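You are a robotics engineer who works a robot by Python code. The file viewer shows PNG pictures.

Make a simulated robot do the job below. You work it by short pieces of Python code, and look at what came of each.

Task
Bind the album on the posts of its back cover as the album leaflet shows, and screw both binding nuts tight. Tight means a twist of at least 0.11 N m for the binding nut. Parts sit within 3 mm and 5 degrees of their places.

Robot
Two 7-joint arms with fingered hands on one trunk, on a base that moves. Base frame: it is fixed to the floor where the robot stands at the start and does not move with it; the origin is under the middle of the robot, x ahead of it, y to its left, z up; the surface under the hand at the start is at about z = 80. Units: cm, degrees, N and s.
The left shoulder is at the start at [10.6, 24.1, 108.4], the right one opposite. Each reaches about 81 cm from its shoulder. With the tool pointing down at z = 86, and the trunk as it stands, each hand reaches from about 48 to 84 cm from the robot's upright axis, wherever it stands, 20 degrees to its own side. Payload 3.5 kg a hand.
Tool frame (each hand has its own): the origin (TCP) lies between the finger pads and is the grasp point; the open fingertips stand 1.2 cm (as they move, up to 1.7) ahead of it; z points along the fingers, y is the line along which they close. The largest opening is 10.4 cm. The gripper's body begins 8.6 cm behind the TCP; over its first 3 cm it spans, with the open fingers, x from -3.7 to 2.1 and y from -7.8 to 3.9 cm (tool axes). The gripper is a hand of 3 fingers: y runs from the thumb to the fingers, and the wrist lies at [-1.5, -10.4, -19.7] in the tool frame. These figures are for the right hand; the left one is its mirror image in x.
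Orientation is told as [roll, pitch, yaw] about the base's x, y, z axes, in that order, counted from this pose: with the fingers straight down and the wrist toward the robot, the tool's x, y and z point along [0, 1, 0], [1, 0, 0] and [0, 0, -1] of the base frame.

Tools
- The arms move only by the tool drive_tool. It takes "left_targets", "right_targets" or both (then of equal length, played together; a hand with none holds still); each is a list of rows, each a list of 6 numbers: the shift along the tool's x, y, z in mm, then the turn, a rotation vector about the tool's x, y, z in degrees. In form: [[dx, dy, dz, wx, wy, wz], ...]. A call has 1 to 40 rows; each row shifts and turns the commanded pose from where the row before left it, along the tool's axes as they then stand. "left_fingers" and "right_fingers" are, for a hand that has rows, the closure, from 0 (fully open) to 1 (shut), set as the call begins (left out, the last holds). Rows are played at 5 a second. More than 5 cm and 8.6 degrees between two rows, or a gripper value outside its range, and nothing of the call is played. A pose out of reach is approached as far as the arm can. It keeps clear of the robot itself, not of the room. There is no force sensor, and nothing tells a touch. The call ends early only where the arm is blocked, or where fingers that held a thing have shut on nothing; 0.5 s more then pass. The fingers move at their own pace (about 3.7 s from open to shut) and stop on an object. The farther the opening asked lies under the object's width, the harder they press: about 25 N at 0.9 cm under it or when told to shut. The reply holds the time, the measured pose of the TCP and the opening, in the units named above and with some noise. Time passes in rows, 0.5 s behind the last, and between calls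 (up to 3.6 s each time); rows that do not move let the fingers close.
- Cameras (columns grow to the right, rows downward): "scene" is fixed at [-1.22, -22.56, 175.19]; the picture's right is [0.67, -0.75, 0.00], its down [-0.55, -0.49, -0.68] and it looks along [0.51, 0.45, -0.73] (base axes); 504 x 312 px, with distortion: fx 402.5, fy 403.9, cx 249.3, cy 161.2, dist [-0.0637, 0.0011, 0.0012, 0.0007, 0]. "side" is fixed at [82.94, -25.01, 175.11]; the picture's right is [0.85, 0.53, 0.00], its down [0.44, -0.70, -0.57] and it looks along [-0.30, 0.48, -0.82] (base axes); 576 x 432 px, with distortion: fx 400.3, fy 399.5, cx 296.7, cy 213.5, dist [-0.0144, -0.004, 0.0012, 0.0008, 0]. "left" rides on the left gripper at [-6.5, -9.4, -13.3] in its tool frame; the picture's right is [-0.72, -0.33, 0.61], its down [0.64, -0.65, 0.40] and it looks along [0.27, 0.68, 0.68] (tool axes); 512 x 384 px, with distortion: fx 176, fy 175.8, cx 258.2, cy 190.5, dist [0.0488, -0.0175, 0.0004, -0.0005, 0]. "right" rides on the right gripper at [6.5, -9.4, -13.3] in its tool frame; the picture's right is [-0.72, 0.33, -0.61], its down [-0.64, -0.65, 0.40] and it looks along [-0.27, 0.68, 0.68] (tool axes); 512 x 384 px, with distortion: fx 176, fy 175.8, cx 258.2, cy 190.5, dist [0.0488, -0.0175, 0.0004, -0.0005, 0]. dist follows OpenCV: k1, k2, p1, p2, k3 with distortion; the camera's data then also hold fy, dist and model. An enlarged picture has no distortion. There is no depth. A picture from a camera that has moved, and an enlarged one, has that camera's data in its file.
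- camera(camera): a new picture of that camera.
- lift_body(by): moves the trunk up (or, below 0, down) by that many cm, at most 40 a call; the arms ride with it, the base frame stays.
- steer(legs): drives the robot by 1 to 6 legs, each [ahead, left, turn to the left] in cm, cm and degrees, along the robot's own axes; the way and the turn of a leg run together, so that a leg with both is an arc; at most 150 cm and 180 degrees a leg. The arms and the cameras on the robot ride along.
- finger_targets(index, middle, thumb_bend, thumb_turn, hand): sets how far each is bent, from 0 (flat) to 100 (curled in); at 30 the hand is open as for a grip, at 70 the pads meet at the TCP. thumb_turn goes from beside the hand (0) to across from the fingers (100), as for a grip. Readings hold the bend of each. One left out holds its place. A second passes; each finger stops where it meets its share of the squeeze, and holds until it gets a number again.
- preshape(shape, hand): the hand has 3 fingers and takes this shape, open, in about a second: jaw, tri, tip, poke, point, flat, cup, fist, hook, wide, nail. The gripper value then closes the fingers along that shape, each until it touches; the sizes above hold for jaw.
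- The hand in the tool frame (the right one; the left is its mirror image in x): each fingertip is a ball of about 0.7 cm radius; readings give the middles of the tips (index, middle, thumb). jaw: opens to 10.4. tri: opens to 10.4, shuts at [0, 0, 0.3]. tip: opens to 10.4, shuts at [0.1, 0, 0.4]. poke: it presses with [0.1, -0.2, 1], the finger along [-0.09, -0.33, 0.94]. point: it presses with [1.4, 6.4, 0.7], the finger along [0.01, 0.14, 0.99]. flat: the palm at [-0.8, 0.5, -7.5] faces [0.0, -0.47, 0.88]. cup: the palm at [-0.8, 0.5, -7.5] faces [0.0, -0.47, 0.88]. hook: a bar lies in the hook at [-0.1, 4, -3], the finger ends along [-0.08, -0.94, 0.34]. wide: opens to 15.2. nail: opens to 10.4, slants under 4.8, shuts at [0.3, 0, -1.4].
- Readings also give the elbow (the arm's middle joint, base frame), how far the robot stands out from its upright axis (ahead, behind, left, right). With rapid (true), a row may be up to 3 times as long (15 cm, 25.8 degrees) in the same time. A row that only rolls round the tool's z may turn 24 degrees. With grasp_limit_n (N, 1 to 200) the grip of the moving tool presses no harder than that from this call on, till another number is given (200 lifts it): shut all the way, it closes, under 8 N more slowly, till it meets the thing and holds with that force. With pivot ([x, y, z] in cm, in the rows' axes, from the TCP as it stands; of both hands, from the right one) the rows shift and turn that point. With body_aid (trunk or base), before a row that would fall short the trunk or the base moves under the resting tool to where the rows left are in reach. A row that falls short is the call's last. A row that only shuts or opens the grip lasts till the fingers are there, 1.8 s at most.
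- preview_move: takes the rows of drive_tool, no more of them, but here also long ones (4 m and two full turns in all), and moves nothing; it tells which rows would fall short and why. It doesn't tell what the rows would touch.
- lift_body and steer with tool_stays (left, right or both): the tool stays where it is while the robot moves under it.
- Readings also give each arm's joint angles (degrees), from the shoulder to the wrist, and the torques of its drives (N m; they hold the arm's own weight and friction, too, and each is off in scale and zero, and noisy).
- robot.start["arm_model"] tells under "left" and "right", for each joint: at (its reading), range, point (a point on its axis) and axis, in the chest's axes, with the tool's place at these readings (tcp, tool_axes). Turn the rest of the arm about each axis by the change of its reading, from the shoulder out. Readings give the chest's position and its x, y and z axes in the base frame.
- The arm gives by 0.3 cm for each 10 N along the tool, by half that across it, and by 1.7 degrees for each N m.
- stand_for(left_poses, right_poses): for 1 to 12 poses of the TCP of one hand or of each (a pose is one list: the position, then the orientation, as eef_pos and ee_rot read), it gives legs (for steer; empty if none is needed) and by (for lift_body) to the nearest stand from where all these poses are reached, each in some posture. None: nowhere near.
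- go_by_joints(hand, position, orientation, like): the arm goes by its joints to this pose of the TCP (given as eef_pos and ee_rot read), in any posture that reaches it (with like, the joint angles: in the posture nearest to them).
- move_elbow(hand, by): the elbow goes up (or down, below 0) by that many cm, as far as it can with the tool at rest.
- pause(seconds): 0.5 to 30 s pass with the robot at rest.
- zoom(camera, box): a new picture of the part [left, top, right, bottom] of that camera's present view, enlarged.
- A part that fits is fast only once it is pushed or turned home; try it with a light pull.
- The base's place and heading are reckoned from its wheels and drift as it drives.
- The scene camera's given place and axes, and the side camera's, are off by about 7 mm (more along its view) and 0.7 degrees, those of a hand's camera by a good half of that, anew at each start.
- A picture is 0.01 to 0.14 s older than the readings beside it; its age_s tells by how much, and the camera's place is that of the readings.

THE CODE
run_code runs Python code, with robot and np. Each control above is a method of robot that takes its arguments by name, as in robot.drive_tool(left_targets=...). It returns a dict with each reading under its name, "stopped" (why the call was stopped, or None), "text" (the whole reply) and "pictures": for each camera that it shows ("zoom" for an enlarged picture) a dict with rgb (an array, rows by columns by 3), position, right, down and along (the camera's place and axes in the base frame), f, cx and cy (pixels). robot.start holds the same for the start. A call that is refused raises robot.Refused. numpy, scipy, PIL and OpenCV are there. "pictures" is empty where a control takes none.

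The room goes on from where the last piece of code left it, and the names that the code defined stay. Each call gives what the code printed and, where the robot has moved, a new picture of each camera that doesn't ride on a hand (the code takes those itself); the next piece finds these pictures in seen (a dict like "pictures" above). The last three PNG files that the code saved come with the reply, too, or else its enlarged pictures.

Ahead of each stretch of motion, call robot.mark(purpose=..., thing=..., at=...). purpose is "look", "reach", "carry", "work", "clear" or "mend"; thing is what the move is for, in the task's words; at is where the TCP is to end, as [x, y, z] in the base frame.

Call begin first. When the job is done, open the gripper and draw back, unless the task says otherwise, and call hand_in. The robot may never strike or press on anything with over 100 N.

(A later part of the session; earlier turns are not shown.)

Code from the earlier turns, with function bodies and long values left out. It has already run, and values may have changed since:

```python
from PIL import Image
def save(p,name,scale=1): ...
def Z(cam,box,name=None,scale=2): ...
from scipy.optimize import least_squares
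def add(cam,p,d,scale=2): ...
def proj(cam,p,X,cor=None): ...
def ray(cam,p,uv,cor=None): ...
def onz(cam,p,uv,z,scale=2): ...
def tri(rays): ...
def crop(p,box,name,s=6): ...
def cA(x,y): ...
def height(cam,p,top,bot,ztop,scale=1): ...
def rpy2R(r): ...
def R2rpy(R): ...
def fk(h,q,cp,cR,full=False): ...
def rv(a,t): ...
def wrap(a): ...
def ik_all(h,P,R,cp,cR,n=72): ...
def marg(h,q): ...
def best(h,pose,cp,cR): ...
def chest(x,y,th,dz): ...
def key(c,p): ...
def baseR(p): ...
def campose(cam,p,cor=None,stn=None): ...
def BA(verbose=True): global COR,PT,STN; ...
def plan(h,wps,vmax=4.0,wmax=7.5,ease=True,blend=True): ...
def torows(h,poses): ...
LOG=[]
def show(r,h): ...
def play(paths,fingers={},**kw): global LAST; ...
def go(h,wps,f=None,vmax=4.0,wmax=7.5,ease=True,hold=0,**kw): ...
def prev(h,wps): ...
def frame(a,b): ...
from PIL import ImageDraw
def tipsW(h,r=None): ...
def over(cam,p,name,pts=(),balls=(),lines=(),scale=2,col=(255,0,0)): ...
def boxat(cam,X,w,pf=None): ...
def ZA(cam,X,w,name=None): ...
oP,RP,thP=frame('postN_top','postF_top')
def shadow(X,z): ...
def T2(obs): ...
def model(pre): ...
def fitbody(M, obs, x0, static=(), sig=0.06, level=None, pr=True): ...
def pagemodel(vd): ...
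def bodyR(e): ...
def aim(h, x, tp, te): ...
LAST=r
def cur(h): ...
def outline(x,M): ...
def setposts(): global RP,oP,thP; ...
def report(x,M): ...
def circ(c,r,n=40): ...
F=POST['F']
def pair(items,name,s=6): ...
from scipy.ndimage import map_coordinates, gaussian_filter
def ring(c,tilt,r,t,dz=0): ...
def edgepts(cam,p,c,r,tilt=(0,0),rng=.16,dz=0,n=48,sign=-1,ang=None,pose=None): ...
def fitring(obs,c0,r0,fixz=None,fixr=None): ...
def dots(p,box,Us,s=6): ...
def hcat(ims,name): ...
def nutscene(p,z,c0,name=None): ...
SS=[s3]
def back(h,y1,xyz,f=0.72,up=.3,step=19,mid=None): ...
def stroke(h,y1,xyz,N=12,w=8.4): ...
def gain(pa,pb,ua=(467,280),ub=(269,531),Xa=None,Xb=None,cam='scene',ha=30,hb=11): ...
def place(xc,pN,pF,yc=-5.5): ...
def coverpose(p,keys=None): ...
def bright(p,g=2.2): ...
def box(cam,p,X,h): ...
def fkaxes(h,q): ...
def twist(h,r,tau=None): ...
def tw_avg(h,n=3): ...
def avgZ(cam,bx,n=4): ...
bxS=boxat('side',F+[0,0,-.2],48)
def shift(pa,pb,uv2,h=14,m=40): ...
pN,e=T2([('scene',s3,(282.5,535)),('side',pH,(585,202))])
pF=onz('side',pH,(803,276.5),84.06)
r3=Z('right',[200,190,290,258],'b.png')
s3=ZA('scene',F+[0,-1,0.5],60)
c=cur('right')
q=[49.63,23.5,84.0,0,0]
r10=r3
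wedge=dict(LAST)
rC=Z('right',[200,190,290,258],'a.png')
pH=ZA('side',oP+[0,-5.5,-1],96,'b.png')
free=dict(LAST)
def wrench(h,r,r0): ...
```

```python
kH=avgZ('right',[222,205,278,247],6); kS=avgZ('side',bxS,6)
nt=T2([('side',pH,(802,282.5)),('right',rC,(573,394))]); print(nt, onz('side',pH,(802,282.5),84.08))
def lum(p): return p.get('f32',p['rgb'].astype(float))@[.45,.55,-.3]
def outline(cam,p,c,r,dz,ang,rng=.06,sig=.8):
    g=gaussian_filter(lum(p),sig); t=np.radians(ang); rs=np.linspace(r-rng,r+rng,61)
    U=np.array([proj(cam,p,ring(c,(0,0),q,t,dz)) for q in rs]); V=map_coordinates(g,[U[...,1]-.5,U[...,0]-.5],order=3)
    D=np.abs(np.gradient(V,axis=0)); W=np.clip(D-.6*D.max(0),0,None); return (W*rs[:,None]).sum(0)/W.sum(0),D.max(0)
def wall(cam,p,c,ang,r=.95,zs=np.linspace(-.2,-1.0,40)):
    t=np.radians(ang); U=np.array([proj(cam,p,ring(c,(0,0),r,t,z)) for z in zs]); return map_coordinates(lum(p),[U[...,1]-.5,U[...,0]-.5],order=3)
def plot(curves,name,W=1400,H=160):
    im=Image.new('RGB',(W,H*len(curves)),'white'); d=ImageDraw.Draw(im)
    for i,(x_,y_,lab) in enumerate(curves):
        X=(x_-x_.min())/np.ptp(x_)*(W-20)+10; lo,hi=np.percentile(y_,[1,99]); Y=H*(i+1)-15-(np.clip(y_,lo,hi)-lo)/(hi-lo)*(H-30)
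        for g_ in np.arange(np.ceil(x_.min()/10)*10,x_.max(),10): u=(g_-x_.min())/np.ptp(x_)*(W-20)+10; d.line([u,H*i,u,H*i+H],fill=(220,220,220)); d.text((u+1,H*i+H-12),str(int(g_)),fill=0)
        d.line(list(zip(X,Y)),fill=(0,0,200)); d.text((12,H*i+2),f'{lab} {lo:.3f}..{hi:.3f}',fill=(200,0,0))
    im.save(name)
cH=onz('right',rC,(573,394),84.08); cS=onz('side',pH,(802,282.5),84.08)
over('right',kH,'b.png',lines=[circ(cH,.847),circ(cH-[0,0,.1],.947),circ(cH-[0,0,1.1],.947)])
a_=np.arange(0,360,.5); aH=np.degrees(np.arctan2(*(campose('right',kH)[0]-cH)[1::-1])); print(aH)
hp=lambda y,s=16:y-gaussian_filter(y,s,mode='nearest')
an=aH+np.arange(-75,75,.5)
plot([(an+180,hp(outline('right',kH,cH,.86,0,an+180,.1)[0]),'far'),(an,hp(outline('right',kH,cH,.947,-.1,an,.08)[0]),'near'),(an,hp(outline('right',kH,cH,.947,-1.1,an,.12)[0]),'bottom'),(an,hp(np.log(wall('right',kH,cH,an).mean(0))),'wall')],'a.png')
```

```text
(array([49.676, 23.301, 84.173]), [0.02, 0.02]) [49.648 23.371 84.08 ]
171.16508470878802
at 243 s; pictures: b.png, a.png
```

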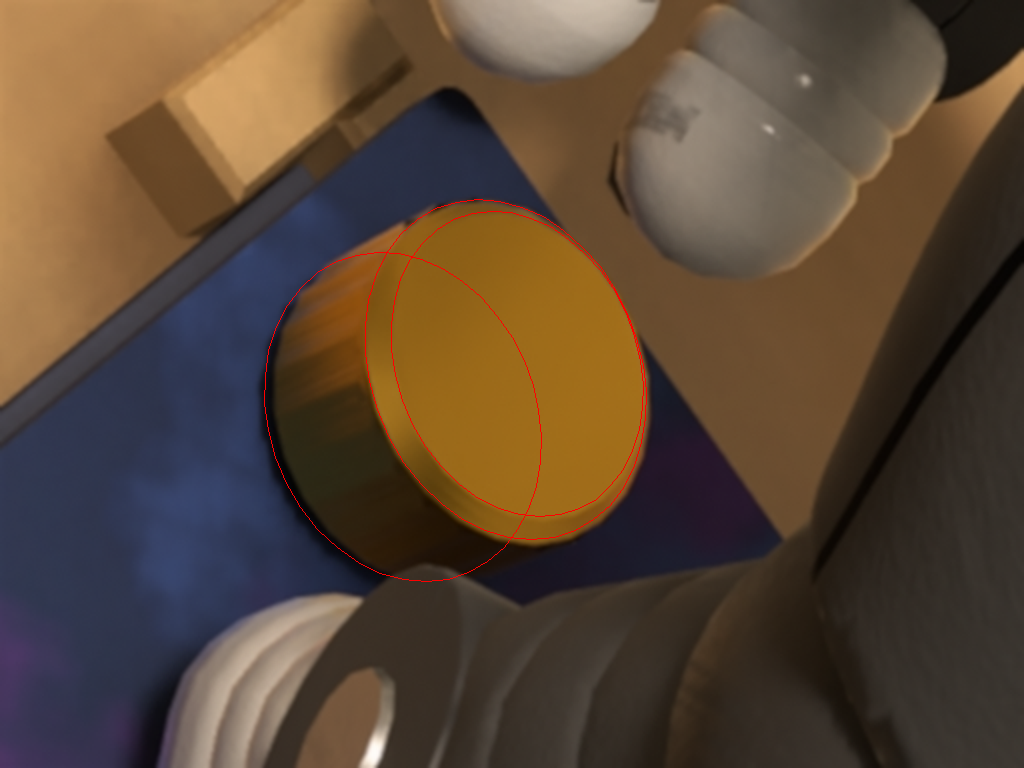

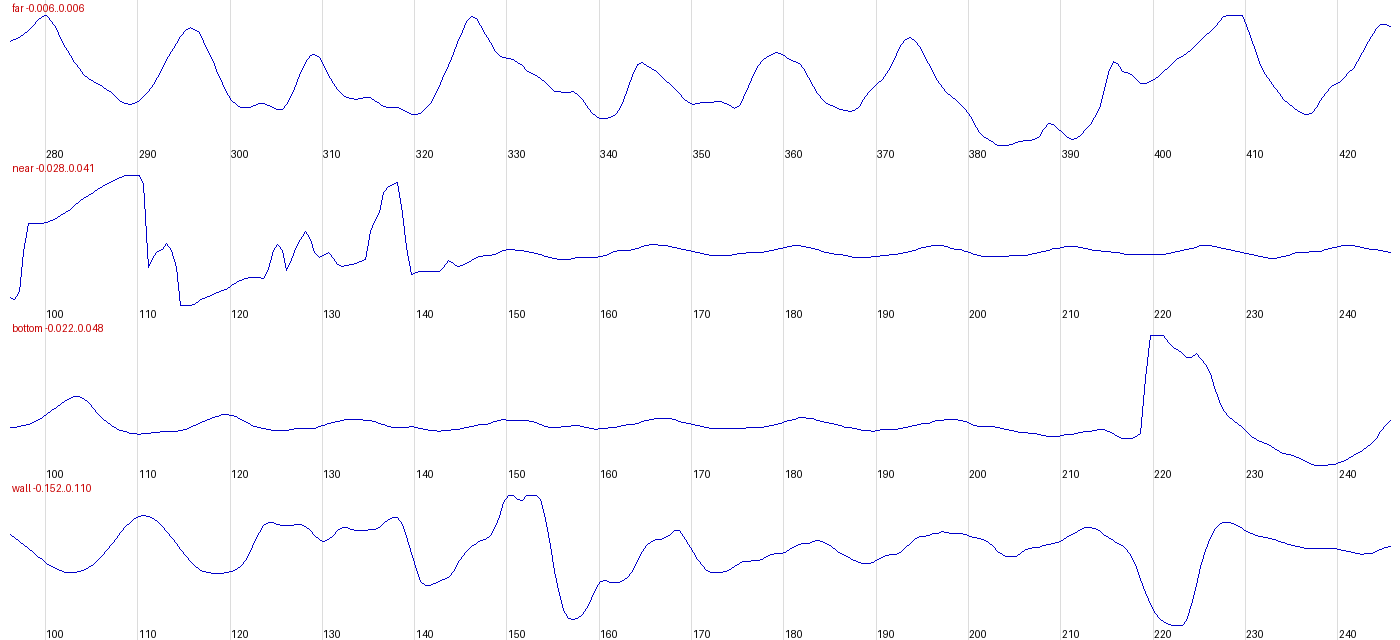

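```python
def phase(cam,p,c0,rel=(-70,70),r=.947,dz=-.1,ret=False):
    c=np.array(c0,float); a0=np.degrees(np.arctan2(*(campose(cam,p)[0]-c)[1::-1])); an=a0+np.arange(*rel,.5); t=np.radians(an)
    for rng in (.1,.06,.05):
        y,w=outline(cam,p,c,r,dz,an,rng,sig=.7); A=np.c_[np.cos(t),np.sin(t)]
        s=least_squares(lambda x:(A@x-(y-r))/.004,[0,0],loss='soft_l1').x; c[:2]+=s
    y,w=outline(cam,p,c,r,dz,an,.05,sig=.7); u=(an-an.mean())/np.ptp(an)*2
    A=np.c_[np.cos(24*t),np.sin(24*t),np.polynomial.legendre.legvander(u,5)]
    s=least_squares(lambda x:(A@x-(y-r))/.002,np.zeros(8),loss='soft_l1'); ph=np.degrees(np.arctan2(s.x[1],s.x[0]))/24%15
    out=(round(float(ph),1),round(float(np.hypot(*s.x[:2])),4),round(float(np.median(np.abs(s.fun)))*.002,4))
    return (out,c) if ret else out
print('now hand',phase('right',kH,cH,(-20,70)),phase('right',rC,cH,(-20,70)),'side',phase('side',kS,cS),phase('side',pH,cS))
print('after10 hand',phase('right',r10,onz('right',r10,(588,397),84.08),(-50,70)))
for i,s in enumerate(SS):
    u=np.array([467.3,275])+shift(SS[0],s,(467,280),30,m=70)[0]; print(i+1,phase('scene',s,onz('scene',s,u,84.2),(-55,55)))
```

```text
now hand (0.1, 0.0027, 0.0004) (14.7, 0.0023, 0.0008) side (14.8, 0.0031, 0.0014) (0.6, 0.002, 0.0015)
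after10 hand (8.8, 0.0024, 0.0005)
1 (11.8, 0.0025, 0.0012)
2 (5.7, 0.0026, 0.0016)
3 (12.2, 0.0036, 0.0018)
4 (2.0, 0.0028, 0.0016)
5 (5.7, 0.0026, 0.0012)
6 (9.0, 0.0032, 0.001)
7 (10.6, 0.0017, 0.001)
8 (13.2, 0.003, 0.0018)
9 (9.9, 0.0021, 0.0014)
10 (9.0, 0.0019, 0.0013)
at 243 s; pictures: none, as the robot has not moved
```

```python
def nutstate(h,hp_=None,name='a.png'):
    global kH,kS,cS
    kH=avgZ(h,[222,205,278,247],3); kS=avgZ('side',bxS,3)
    ps,cS=phase('side',kS,cS,(-50,25),ret=True)
    print('side phase',ps,cS,'twist',round(twist(h,LAST)[0]+.168,3),'force',wrench(h,LAST,free)[0][:3])
    im=Image.fromarray(kH['rgb']); u=proj('side',kS,cS).astype(int); hcat([im.resize((768,576)),Image.fromarray(kS['rgb']).crop([u[0]-96,u[1]-96,u[0]+96,u[1]+96]).resize((576,576))],name)
play({'right':[[49.6,23.4,83.97,0,0,25]]*2},{'right':0.78})
play({'right':[cur('right')]},{'right':1.0},grasp_limit_n=25); nutstate('right',name='a.png')
play({'right':[[49.6,23.4,83.97,0,0,13]]}); nutstate('right',name='b.png')
```

```text
right pos [49.61, 23.56, 84.12] rot [0.2, 0.0, 25.0] err [0.01 0.16 0.15] gap 2.26 
 tips [[0.81, 1.64, 0.35], [-0.88, 1.51, 0.31], [-0.09, -1.43, 0.2]] bend [64.0, 65.0, 62.0, 100.0] 
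 q [108.1, 16.7, -103.4, 98.7, 55.8, -63.3, 75.2] tau [15.4, 0.16, 6.62, -0.43, -0.77, 0.37, -0.05] chest [2.12, 17.07, 108.81] stopped None t 243.8
right pos [49.7, 23.45, 84.18] rot [0.3, -0.1, 25.0] err [0.1  0.05 0.21] gap 1.06 
 tips [[0.94, 0.94, 0.33], [-1.05, 0.92, 0.28], [0.1, -1.29, 0.16]] bend [69.0, 68.0, 63.0, 100.0] 
 q [108.0, 16.7, -103.5, 98.7, 55.5, -63.2, 75.4] tau [15.61, 0.45, 6.64, -0.37, -0.61, 0.25, -0.14] chest [2.15, 17.08, 108.8] stopped None t 245.4
side phase (14.4, 0.0036, 0.002) [49.729 23.278 84.08 ] twist -0.054 force [-0.876 -0.169 -1.41 ]
right pos [49.6, 23.39, 84.21] rot [0.1, -0.3, 13.0] err [ 0.   -0.01  0.24] gap 1.12 
 tips [[0.94, 0.94, 0.33], [-0.93, 1.13, 0.27], [-0.16, -1.39, 0.21]] bend [70.0, 67.0, 63.0, 100.0] 
 q [107.4, 13.3, -102.7, 97.8, 53.6, -72.3, 87.2] tau [15.87, 0.31, 5.92, -0.95, -0.58, -0.26, -0.22] chest [2.14, 17.09, 108.81] stopped None t 246.1
side phase (0.8, 0.0077, 0.0015) [49.698 23.292 84.08 ] twist -0.067 force [-2.744 -0.21  -1.223]
at 246 s; pictures: scene, side, a.png, b.png
```

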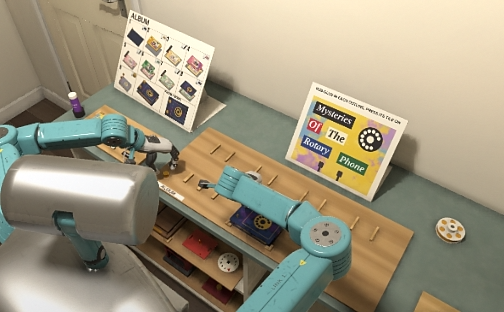

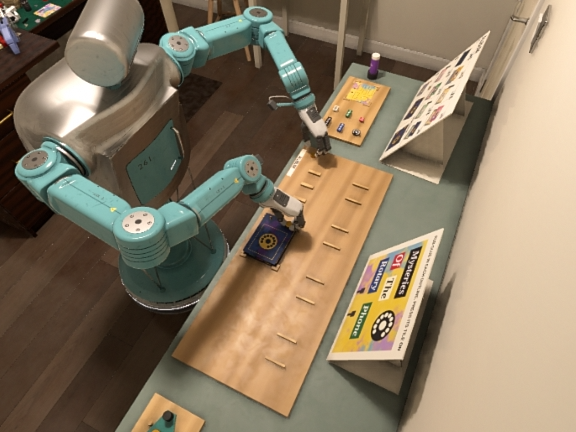

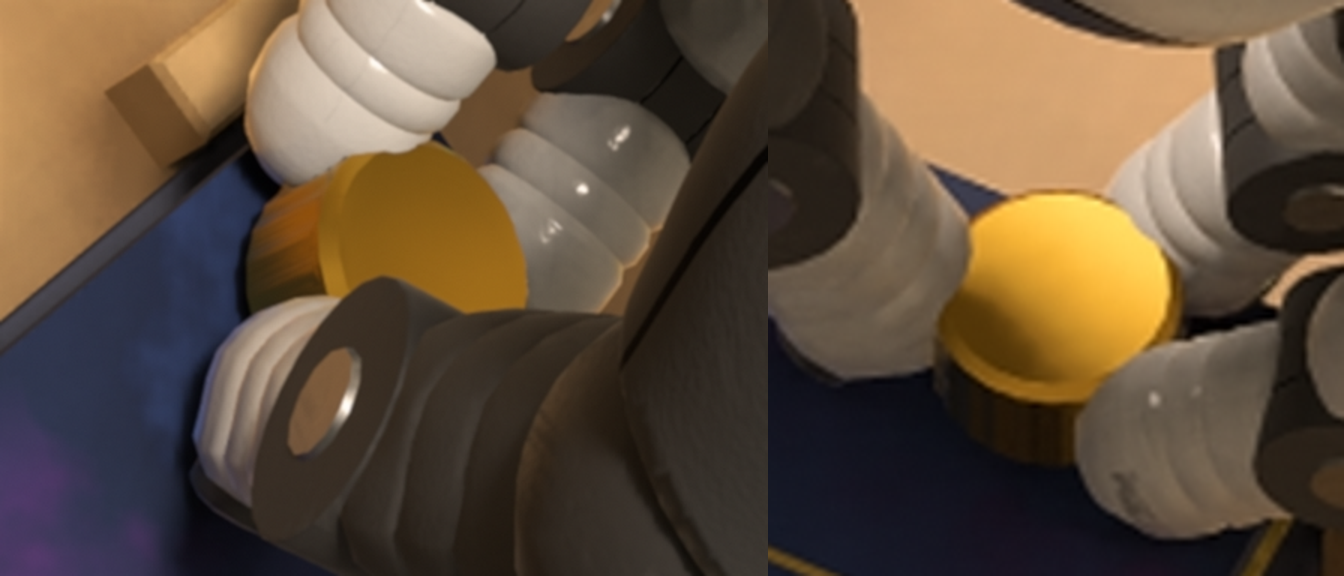

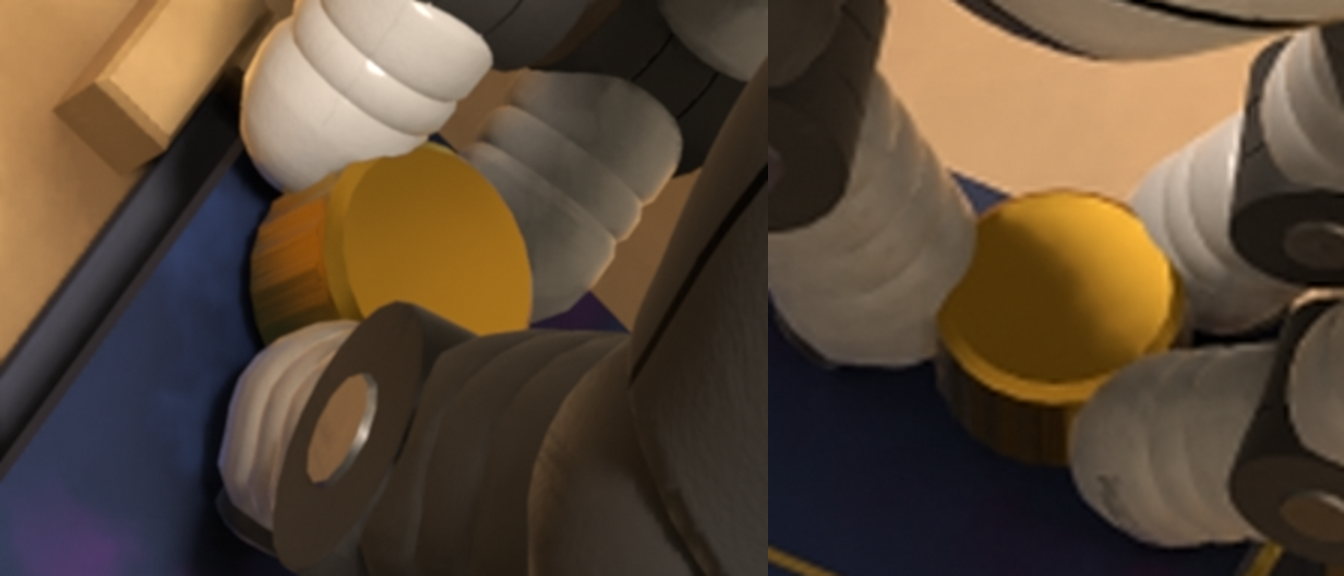

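```python
kH0=kH; kH=avgZ('right',[222,205,278,247],4)
cH=onz('right',kH,(583,345),84.08)
print(phase('right',kH0,cH,(-45,15)),phase('right',kH,cH,(-45,15)),phase('right',kH,cH,(150,230),r=.86,dz=0),phase('right',kH,cH,(-50,20),dz=-1.06))
for rel in ((-60,0),(-50,5),(-65,10)): print(phase('side',kS,cS,rel))
over('right',kH,'b.png',lines=[circ(cH,.847),circ(cH-[0,0,.1],.947)])
print(robot.start['text'])
print([m for m in dir(robot) if not m.startswith('_')])
```

```text
(11.5, 0.0033, 0.0059) (12.3, 0.0033, 0.0057) (0.1, 0.0017, 0.0012) (1.1, 0.0029, 0.0011)
(14.4, 0.0048, 0.0012)
(0.1, 0.0057, 0.0014)
(15.0, 0.0051, 0.0017)
clock: 0.0
left_eef_pos: [41.54, 33.11, 106.02]
left_ee_rot: [0.0, 0.0, 0.0]
left_finger_gap: 10.37
left_shape: jaw
left_bend: [30.0, 30.0, 30.0, 97.0]
left_fingertips: [[-0.59, 5.8, 0.26], [1.08, 5.99, 0.34], [0.02, -5.91, 0.24]]
left_joint angles: [76.1, 67.0, -11.6, 132.2, 84.0, -115.0, 48.3]
left_joint torques: [6.95, 2.88, 2.4, -1.35, -0.26, 0.45, -0.02]
left_elbow: [22.8, 51.56, 105.06]
right_eef_pos: [46.91, -5.43, 121.2]
right_ee_rot: [0.0, 0.0, 0.1]
right_finger_gap: 10.36
right_shape: jaw
right_bend: [30.0, 30.0, 30.0, 97.0]
right_fingertips: [[0.62, 5.73, 0.28], [-1.07, 5.91, 0.44], [-0.07, -5.88, 0.22]]
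right_joint angles: [136.0, 16.6, -63.4, 90.7, 85.1, -115.2, 71.8]
right_joint torques: [11.85, 0.27, 4.5, -1.75, -0.53, 0.34, -0.11]
right_elbow: [34.87, -30.35, 125.1]
trunk travel left (down, up): [-18.3, 57.1]
robot x, y, heading: [0.07, 0.02, 0.2]
stands out: [54.5, 24.0, 59.2, 37.3]
chest position: [8.71, -0.14, 108.95]
chest axes: [[0.9707, 0.0, -0.2402], [0.0, 1.0, 0.0], [0.2402, 0.0, 0.9707]]
['Refused', 'start']
at 246 s; pictures: b.png
```

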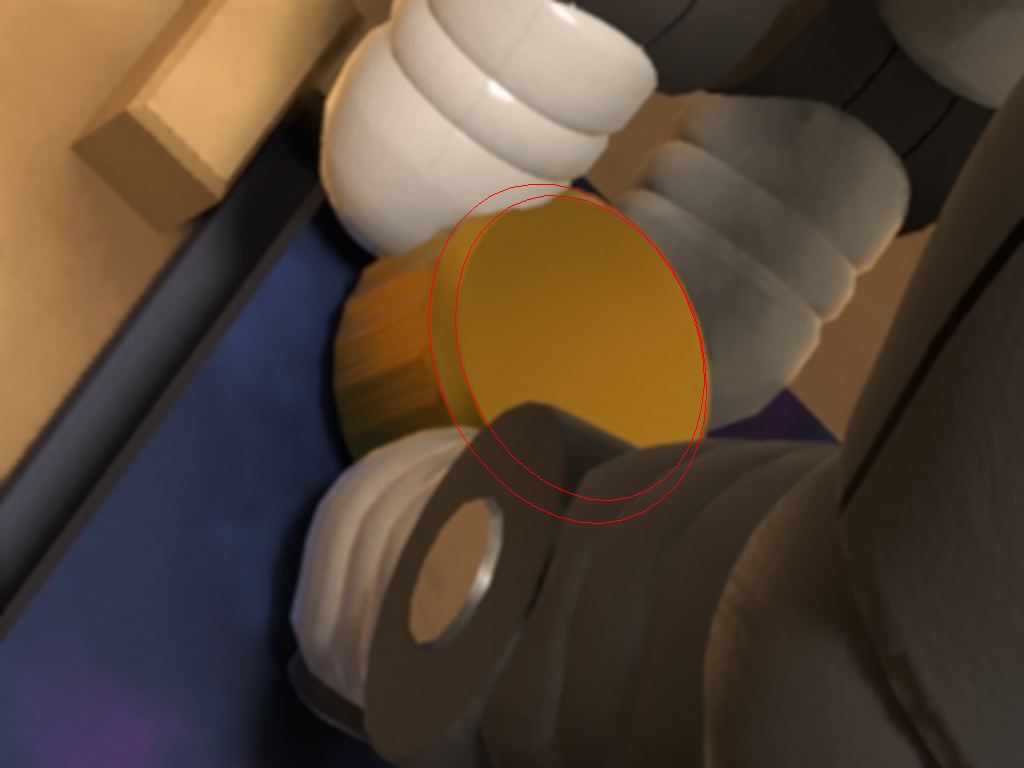

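```python
KH=[kH]
play({'right':[cur('right')]},{'right':1.0},grasp_limit_n=12); nutstate('right',name='a.png'); KH.append(kH)
LAST=robot.pause(seconds=.7); show(LAST,'right'); nutstate('right',name='b.png'); KH.append(kH)
def fing(pa,pb):
    g=lambda p:{'rgb':np.repeat(p['rgb'].mean(2,keepdims=True),3,2)}
    for nm,u,h in (('thumb',(455,570),35),('index',(500,110),30),('middle',(800,260),40),('nutL',(350,360),14),('nutR',(700,350),14)):
        try: s,m=shift(g(pa) if nm[0]!='n' else pa,g(pb) if nm[0]!='n' else pb,u,h,m=90); print(nm,(s/183).round(3),round(m,2),end='; ')
        except Exception as e: print(nm,'?',end='; ')
    print()
fing(KH[0],KH[1]); fing(KH[0],KH[2])
```

```text
right pos [49.62, 23.37, 84.21] rot [0.0, -0.2, 13.1] err [ 0.02 -0.03  0.24] gap 1.12 
 tips [[0.94, 0.94, 0.33], [-0.93, 1.13, 0.27], [-0.13, -1.47, 0.16]] bend [69.0, 67.0, 63.0, 100.0] 
 q [107.5, 13.4, -102.7, 97.7, 53.7, -72.3, 87.0] tau [15.61, 0.53, 6.03, -0.58, -0.53, -0.2, -0.19] chest [2.15, 17.1, 108.8] stopped None t 246.9
side phase (1.4, 0.0058, 0.0026) [49.673 23.282 84.08 ] twist -0.041 force [-2.504 -0.613 -1.304]
right pos [49.62, 23.35, 84.21] rot [0.0, -0.2, 13.2] err [ 0.02 -0.05  0.24] gap 1.28 
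 tips [[0.94, 0.94, 0.33], [-0.89, 1.22, 0.3], [-0.13, -1.47, 0.16]] bend [69.0, 67.0, 63.0, 100.0] 
 q [107.5, 13.4, -102.7, 97.7, 53.9, -72.3, 86.9] tau [15.3, 0.12, 6.11, -0.46, -0.6, -0.1, -0.11] chest [2.15, 17.09, 108.8] stopped None t 247.6
side phase (0.2, 0.0035, 0.0017) [49.677 23.29  84.08 ] twist 0.024 force [-1.692 -0.09  -0.8  ]
thumb [-0.068  0.03 ] 1.0; index [-0.004  0.014] 1.0; middle [-0.049 -0.037] 0.98; nutL [-0.05   0.007] 1.0; nutR [-0.047  0.017] 1.0; 
thumb [-0.109  0.073] 0.99; index [ 0.052 -0.041] 1.0; middle [-0.08  -0.095] 0.88; nutL [-0.068 -0.008] 1.0; nutR [-0.068 -0.011] 1.0;
at 248 s; pictures: scene, side, a.png, b.png
```

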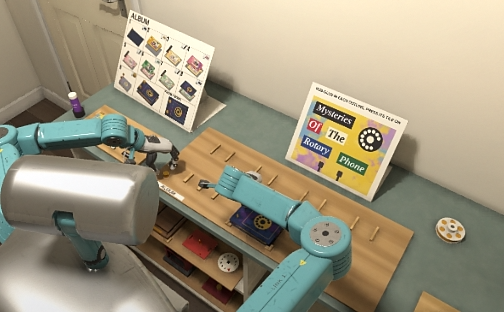

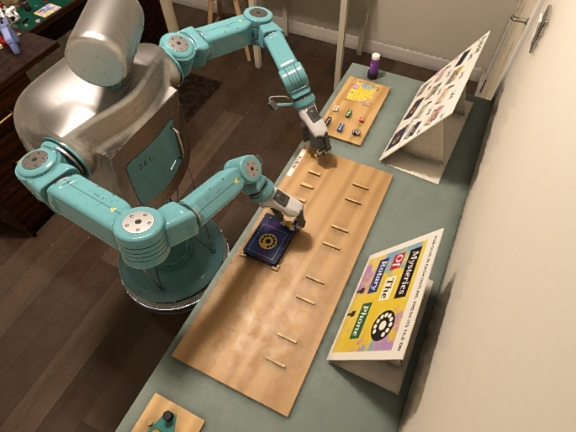

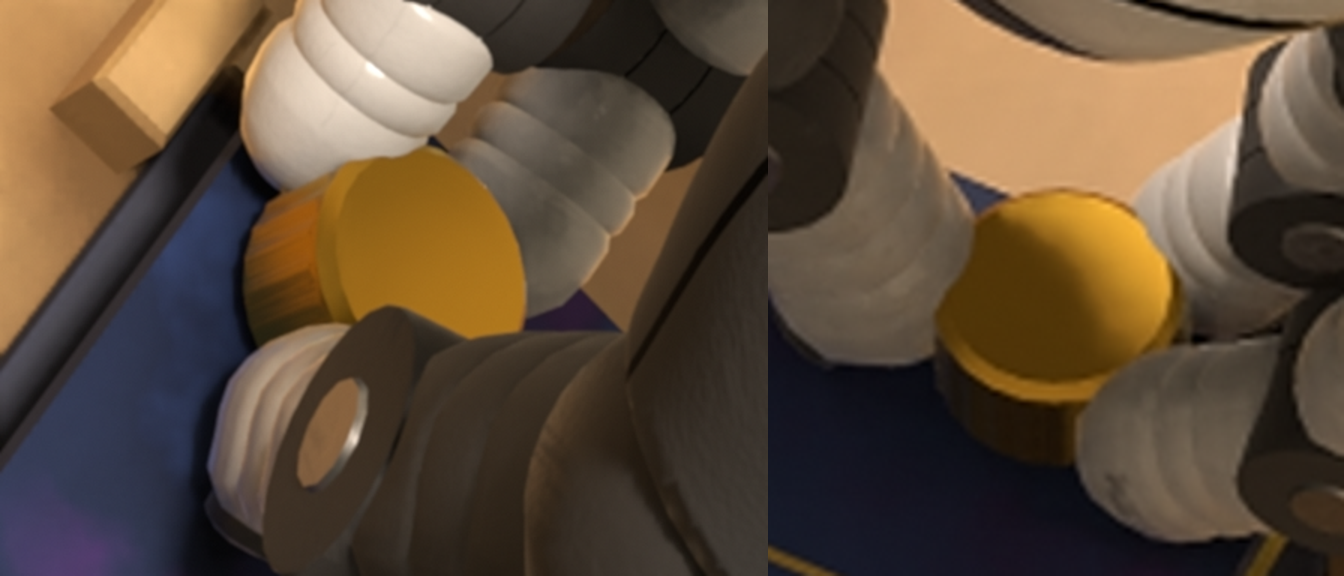

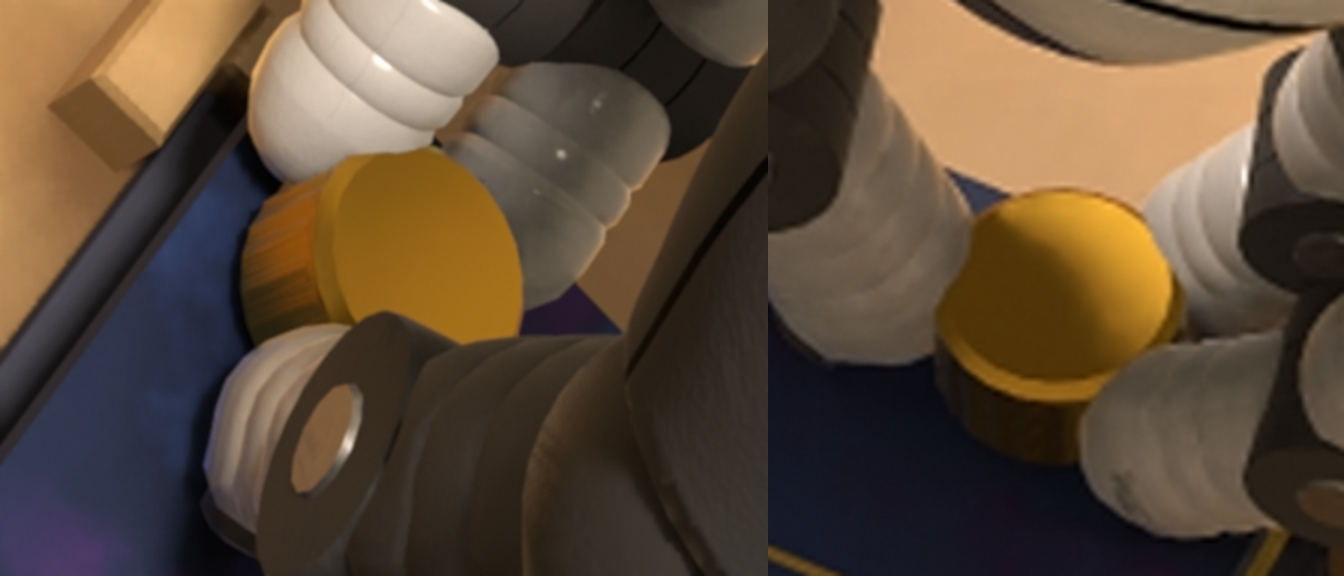

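```python
KH=[kH]; c=cur('right')
play({'right':[c-[0,0,0,0,0,23.5]]}); nutstate('right',name='a.png'); KH.append(kH)
LAST=robot.pause(seconds=.5); show(LAST,'right'); nutstate('right',name='b.png'); KH.append(kH)
fing(KH[0],KH[1]); fing(KH[1],KH[2])
def hphase(p,h='right'):
    s=shift(kH0,p,(350,360),14,m=90)[0]; c_=onz(h,p,np.array((583,345))+s,84.08)
    print('hand phase',phase(h,p,c_,(150,230),r=.86,dz=0),phase(h,p,c_,(-50,20),dz=-1.06),phase(h,p,c_,(-45,15)))
for p in KH: hphase(p)
```

```text
right pos [49.57, 23.65, 84.05] rot [0.4, 0.1, -10.5] err [-0.03  0.25  0.08] gap 1.28 
 tips [[0.9, 0.68, 0.27], [-0.82, 1.29, 0.41], [-0.05, -1.41, 0.15]] bend [70.0, 66.0, 63.0, 100.0] 
 q [106.5, 5.5, -101.4, 90.9, 56.2, -87.6, 106.2] tau [13.61, 1.22, 3.88, -0.06, 0.0, -1.37, -0.2] chest [2.13, 17.1, 108.86] stopped None t 248.2
side phase (14.5, 0.0007, 0.0025) [49.567 23.285 84.08 ] twist 0.152 force [-7.211 -0.309  1.03 ]
right pos [49.6, 23.69, 84.03] rot [0.3, -0.1, -10.6] err [0.   0.29 0.06] gap 1.22 
 tips [[0.79, 0.69, 0.3], [-0.89, 1.22, 0.27], [0.26, -1.29, 0.16]] bend [70.0, 66.0, 64.0, 100.0] 
 q [106.4, 5.5, -101.5, 90.9, 56.1, -87.7, 106.3] tau [13.66, 1.33, 4.09, -0.47, 0.29, -1.36, -0.33] chest [2.18, 16.98, 108.8] stopped None t 248.7
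side phase (12.2, 0.0012, 0.0023) [49.551 23.285 84.08 ] twist 0.041 force [-7.893 -1.162  0.67 ]
thumb [-0.047 -0.069] 0.89; index ?; middle [-0.002 -0.116] 0.58; nutL [0.17  0.192] 0.97; nutR [ 0.112 -0.009] 0.98; 
thumb ?; index [-0.019  0.062] 0.96; middle [0.005 0.012] 0.95; nutL [ 0.055 -0.072] 0.92; nutR [0.03  0.022] 1.0; 
hand phase (13.5, 0.0028, 0.0014) (1.2, 0.0018, 0.0012) (14.3, 0.0008, 0.0028)
hand phase (11.1, 0.0025, 0.0011) (12.3, 0.0037, 0.0068) (9.9, 0.0057, 0.0102)
hand phase (8.8, 0.0059, 0.0049) (14.8, 0.0062, 0.0154) (7.9, 0.0067, 0.0059)
at 249 s; pictures: scene, side, a.png, b.png
```

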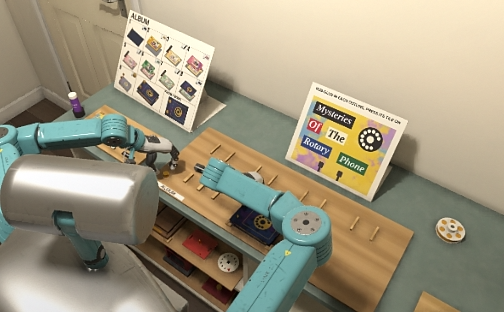

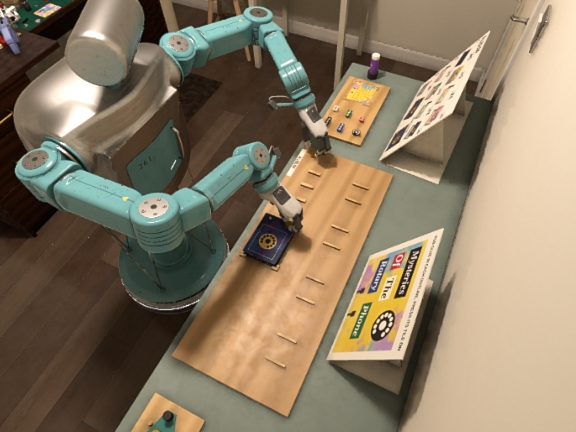

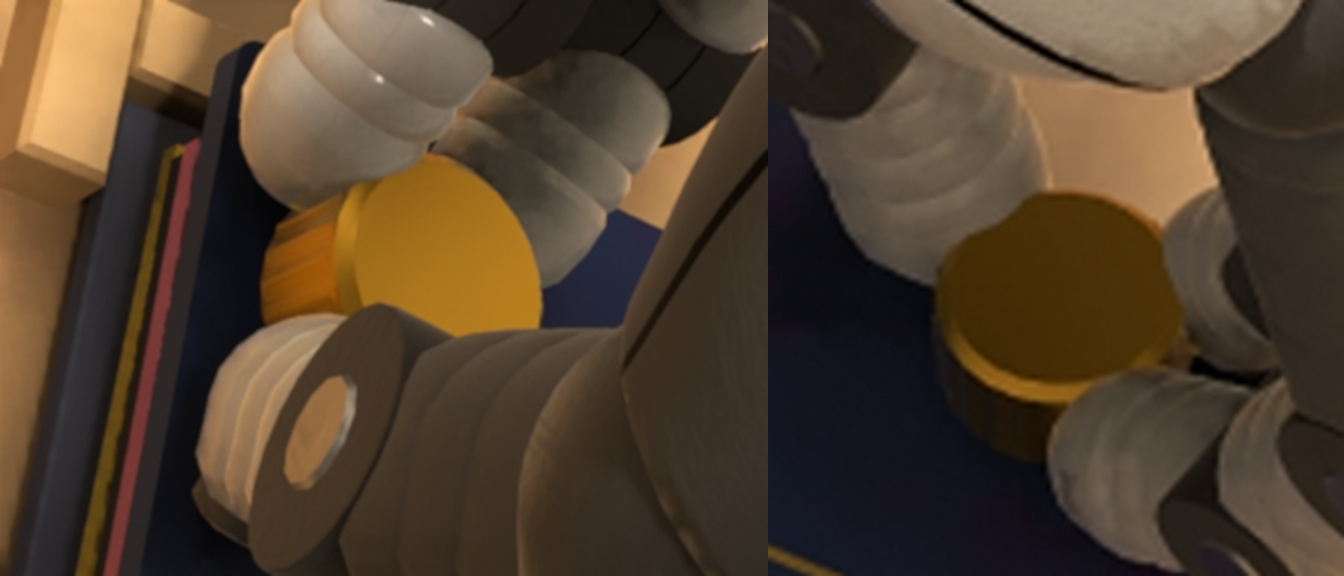

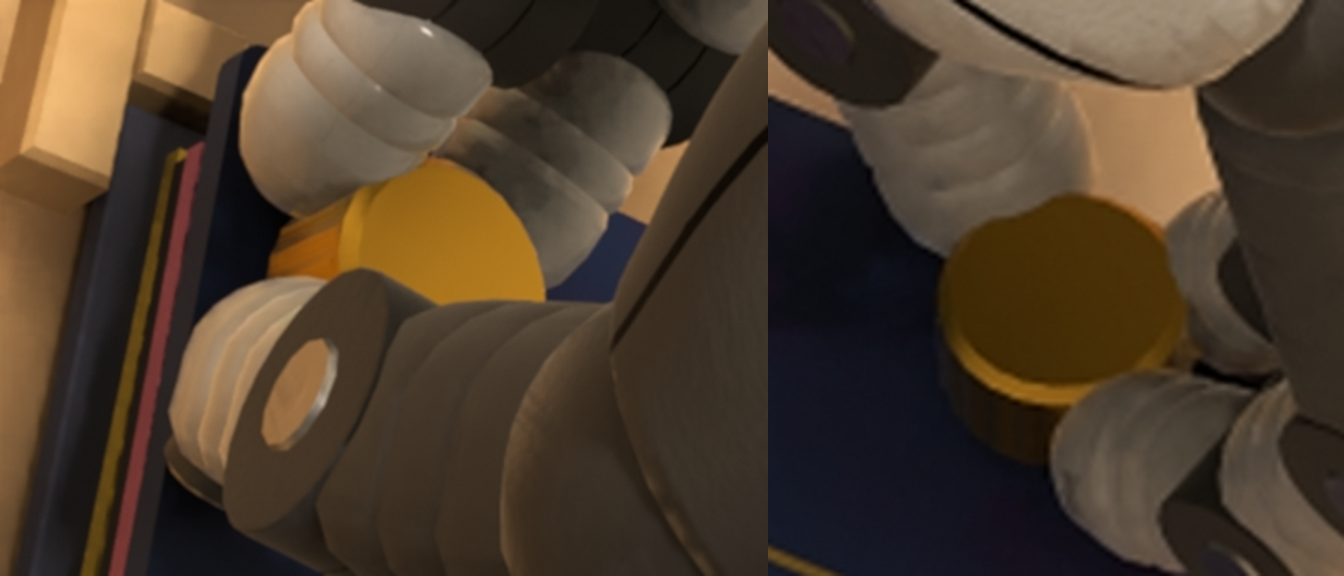

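```python
c=cur('right')
play({'right':[c+[0,0,.15,0,0,0]]*3},{'right':0.72})
kH=avgZ('right',[222,205,278,247],4); kS=avgZ('side',bxS,4); save(kH,'a.png',2); pH=ZA('side',oP+[0,-5.5,-1],96,'b.png'); print(coverpose(pH)[:6])
```

```text
right pos [49.58, 23.35, 84.22] rot [0.2, 0.0, -10.6] err [-0.02 -0.05  0.1 ] gap 2.94 
 tips [[0.86, 2.37, 0.35], [-0.75, 2.12, 0.37], [0.14, -2.27, 0.31]] bend [57.0, 59.0, 58.0, 100.0] 
 q [106.5, 5.7, -101.4, 91.1, 56.3, -87.8, 106.1] tau [14.83, 0.11, 5.88, -0.32, -0.62, 0.1, -0.16] chest [2.03, 16.97, 108.84] stopped None t 249.9
['fNL', 'fFL', 'fNR', 'fFR', 'd1', 'd10'] 0.01209304349067608
[46.769 22.954 82.81  -0.16   0.075  6.314]
at 250 s; pictures: scene, side, a.png, b.png
```

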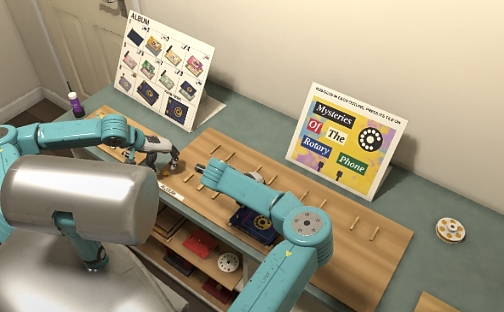

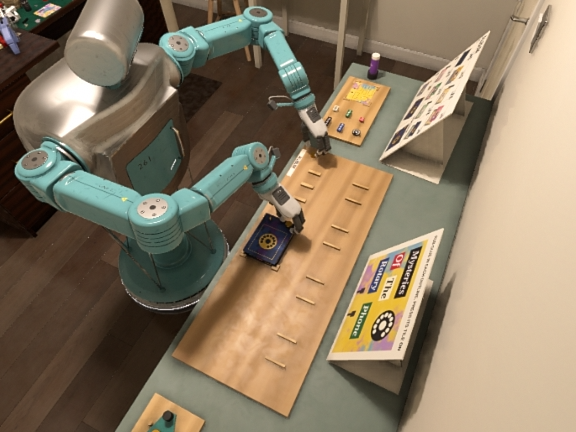

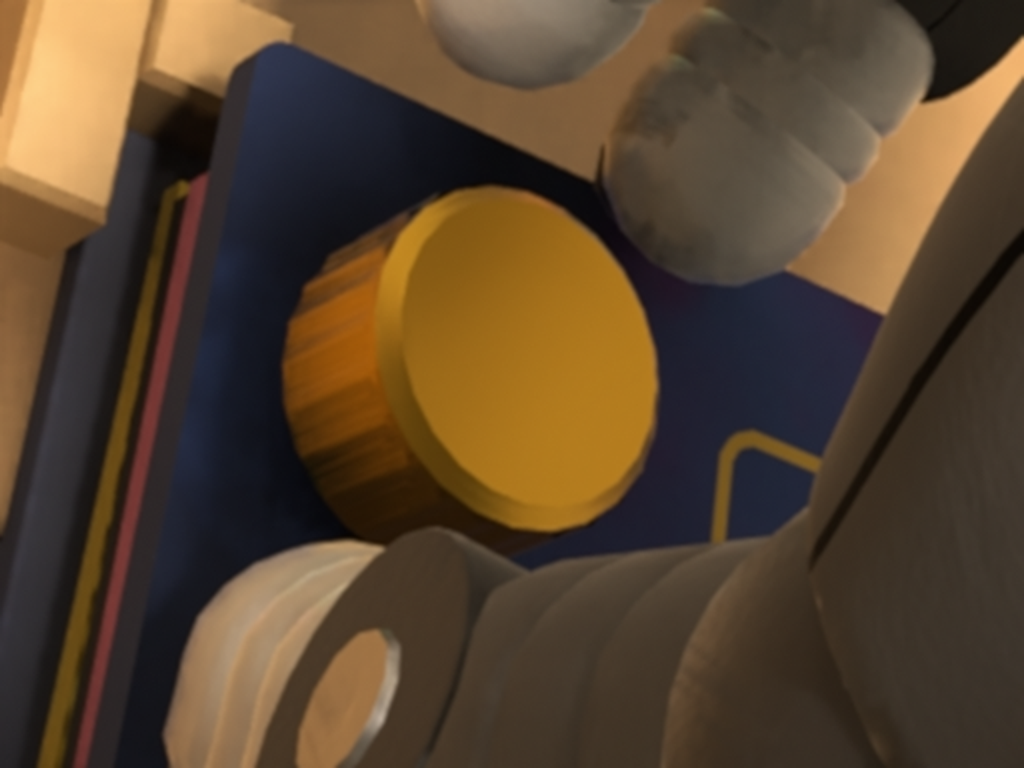

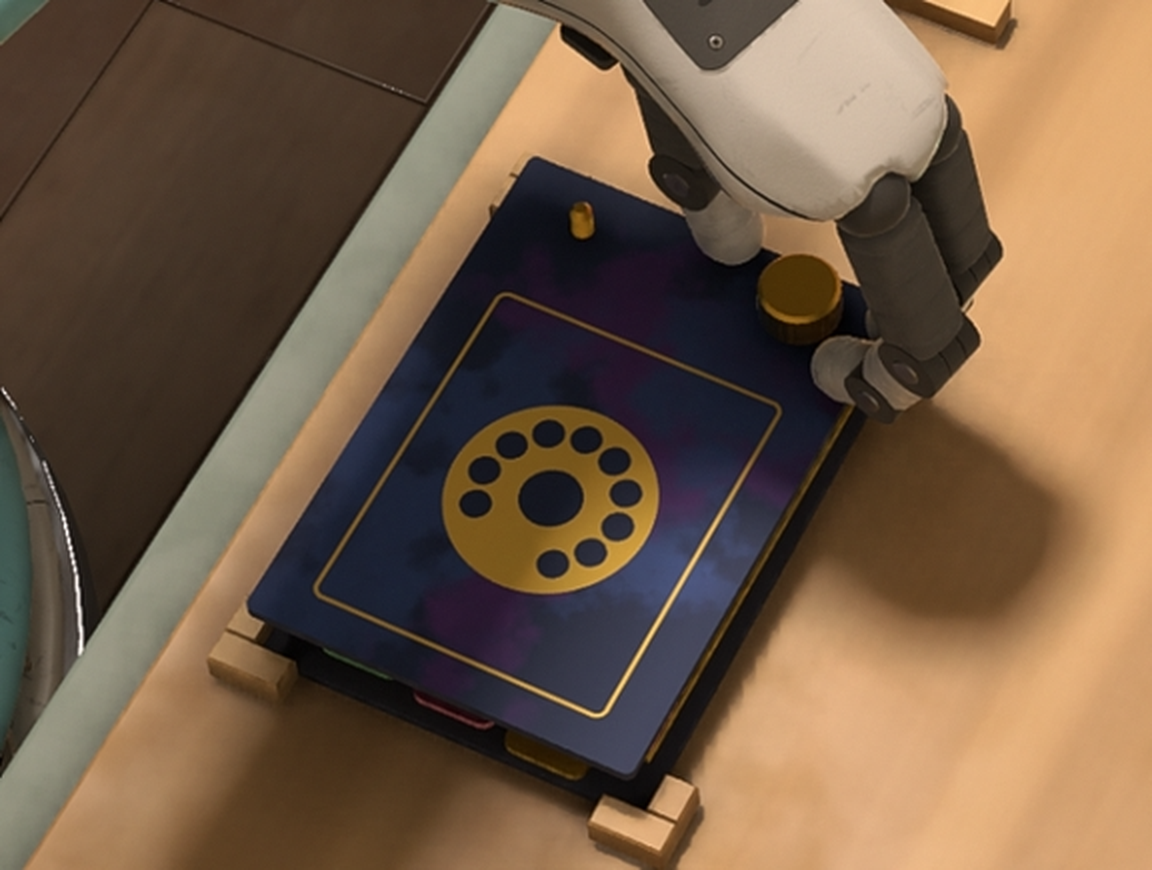

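```python
cH=onz('right',kH,(530,350),84.08); cS=onz('side',pH,(799.5,282),84.08); print(cH,cS)
print(phase('right',kH,cH,(-20,70)),phase('right',kH,cH,(-60,70)),phase('right',kH,cH,(140,220),r=.86,dz=0),phase('side',kS,cS,(-60,40)),twist('right',LAST)[0]+.168)
free2=dict(LAST)
for l in LOG[-12:]:
    print(round(l[1][5]),l[2]['right_finger_gap'],l[2]['right_fingertips'],round(twist('right',l[2])[0]+.168,3))
```

```text
[49.626 23.287 84.08 ] [49.593 23.352 84.08 ]
(13.8, 0.0032, 0.0028) (12.9, 0.0039, 0.0016) (11.6, 0.0022, 0.0013) (13.7, 0.0029, 0.0015) -0.10146485587863083
70 0.86 [[0.9, 0.87, 0.38], [-0.97, 1.32, 0.45], [-0.29, -1.15, 0.29]] 0.157
30 0.42 [[0.9, 0.87, 0.38], [-0.84, 0.98, 0.29], [0.82, 0.11, -0.11]] 0.026
38 3.25 [[0.93, 2.29, 0.38], [-0.87, 2.3, 0.35], [-0.01, -2.44, 0.36]] -0.01
115 3.25 [[0.93, 2.29, 0.38], [-0.87, 2.3, 0.35], [0.05, -2.24, 0.28]] 0.001
25 1.12 [[0.77, 0.42, 0.23], [-0.9, 1.18, 0.39], [0.69, -0.88, 0.08]] 0.061
25 3.02 [[0.81, 2.34, 0.42], [-0.82, 2.13, 0.41], [0.01, -2.56, 0.37]] -0.095
25 2.26 [[0.81, 1.64, 0.35], [-0.88, 1.51, 0.31], [-0.09, -1.43, 0.2]] 0.017
25 1.06 [[0.94, 0.94, 0.33], [-1.05, 0.92, 0.28], [0.1, -1.29, 0.16]] -0.054
13 1.12 [[0.94, 0.94, 0.33], [-0.93, 1.13, 0.27], [-0.16, -1.39, 0.21]] -0.067
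13 1.12 [[0.94, 0.94, 0.33], [-0.93, 1.13, 0.27], [-0.13, -1.47, 0.16]] -0.041
-10 1.28 [[0.9, 0.68, 0.27], [-0.82, 1.29, 0.41], [-0.05, -1.41, 0.15]] 0.152
-10 2.94 [[0.86, 2.37, 0.35], [-0.75, 2.12, 0.37], [0.14, -2.27, 0.31]] -0.101
at 250 s; pictures: none, as the robot has not moved
```

```python
q=[49.58,23.36,83.96,0,0]
prev('right',[q+[10]]); 
play({'right':[[49.59,23.38,84.1,0,0,-3],[49.58,23.36,84.0,0,0,5],q+[10]]})
def snug(h,q,y0,n=3,f=.92):
    play({h:[q+[y0]]+[q+[y0-23.9*(i+1)] for i in range(n)]},{h:f},grasp_limit_n=25); r=dict(LAST); p=Z(h,[200,190,290,258] if h=='right' else bxL)
    play({h:[cur(h)]},{h:.72}); return r,p
rT,pT=snug('right',q,10); save(pT,'a.png',2)
print('twist',twist('right',rT)[0]+.168,'free',twist('right',LAST)[0]+.168,wrench('right',rT,LAST)[0])
kH=avgZ('right',[222,205,278,247],4); save(kH,'b.png',2); pH=ZA('side',oP+[0,-5.5,-1],96,'c.png'); print(coverpose(pH)[:6])
```

```text
every row is in reach
right fingertips at the last pose, as now bent (base frame): [[51.7, 24.6, 83.7], [51.8, 22.9, 83.7], [47.3, 23.0, 83.8]]
right pos [49.57, 23.29, 84.22] rot [-0.1, -0.1, 10.1] err [-0.01 -0.07  0.26] gap 3.02 
 tips [[0.93, 2.25, 0.39], [-0.85, 2.17, 0.38], [0.06, -2.34, 0.26]] bend [59.0, 59.0, 58.0, 100.0] 
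 q [107.6, 12.5, -102.8, 97.3, 53.9, -74.4, 89.8] tau [14.49, 0.14, 6.43, -0.01, -0.54, 0.26, -0.15] chest [2.04, 16.98, 108.82] stopped None t 250.9
right pos [49.43, 23.31, 84.03] rot [-0.2, 0.1, -61.8] err [-0.15 -0.05  0.07] gap 1.36 
 tips [[0.91, 1.34, 0.32], [-0.83, 1.02, 0.19], [-0.06, -1.31, 0.21]] bend [65.0, 69.0, 65.0, 100.0] 
 q [100.3, -11.9, -95.0, 58.8, 64.2, -112.0, 135.1] tau [15.1, 0.21, 4.24, -0.51, -0.62, -0.53, -0.06] chest [1.95, 16.99, 108.95] stopped None t 253.1
right pos [49.62, 23.36, 84.22] rot [-0.1, 0.1, -61.7] err [0.04 0.   0.26] gap 3.01 
 tips [[0.88, 2.05, 0.46], [-0.91, 2.04, 0.34], [0.03, -2.22, 0.35]] bend [59.0, 60.0, 58.0, 100.0] 
 q [100.3, -11.9, -95.0, 58.7, 64.2, -111.9, 134.8] tau [14.98, -1.35, 4.42, 0.25, -0.44, -0.24, -0.12] chest [1.96, 16.98, 108.95] stopped None t 254.4
twist 0.013957977218289563 free -0.04276993297154513 [-0.005  2.013  0.136  0.021 -0.012  0.072]
['fNL', 'fNR', 'fFR', 'd1', 'd10'] 0.013709761264134812
[46.85  23.003 82.81  -0.16   0.075  6.056]
at 254 s; pictures: scene, side, a.png, b.png, c.png
```

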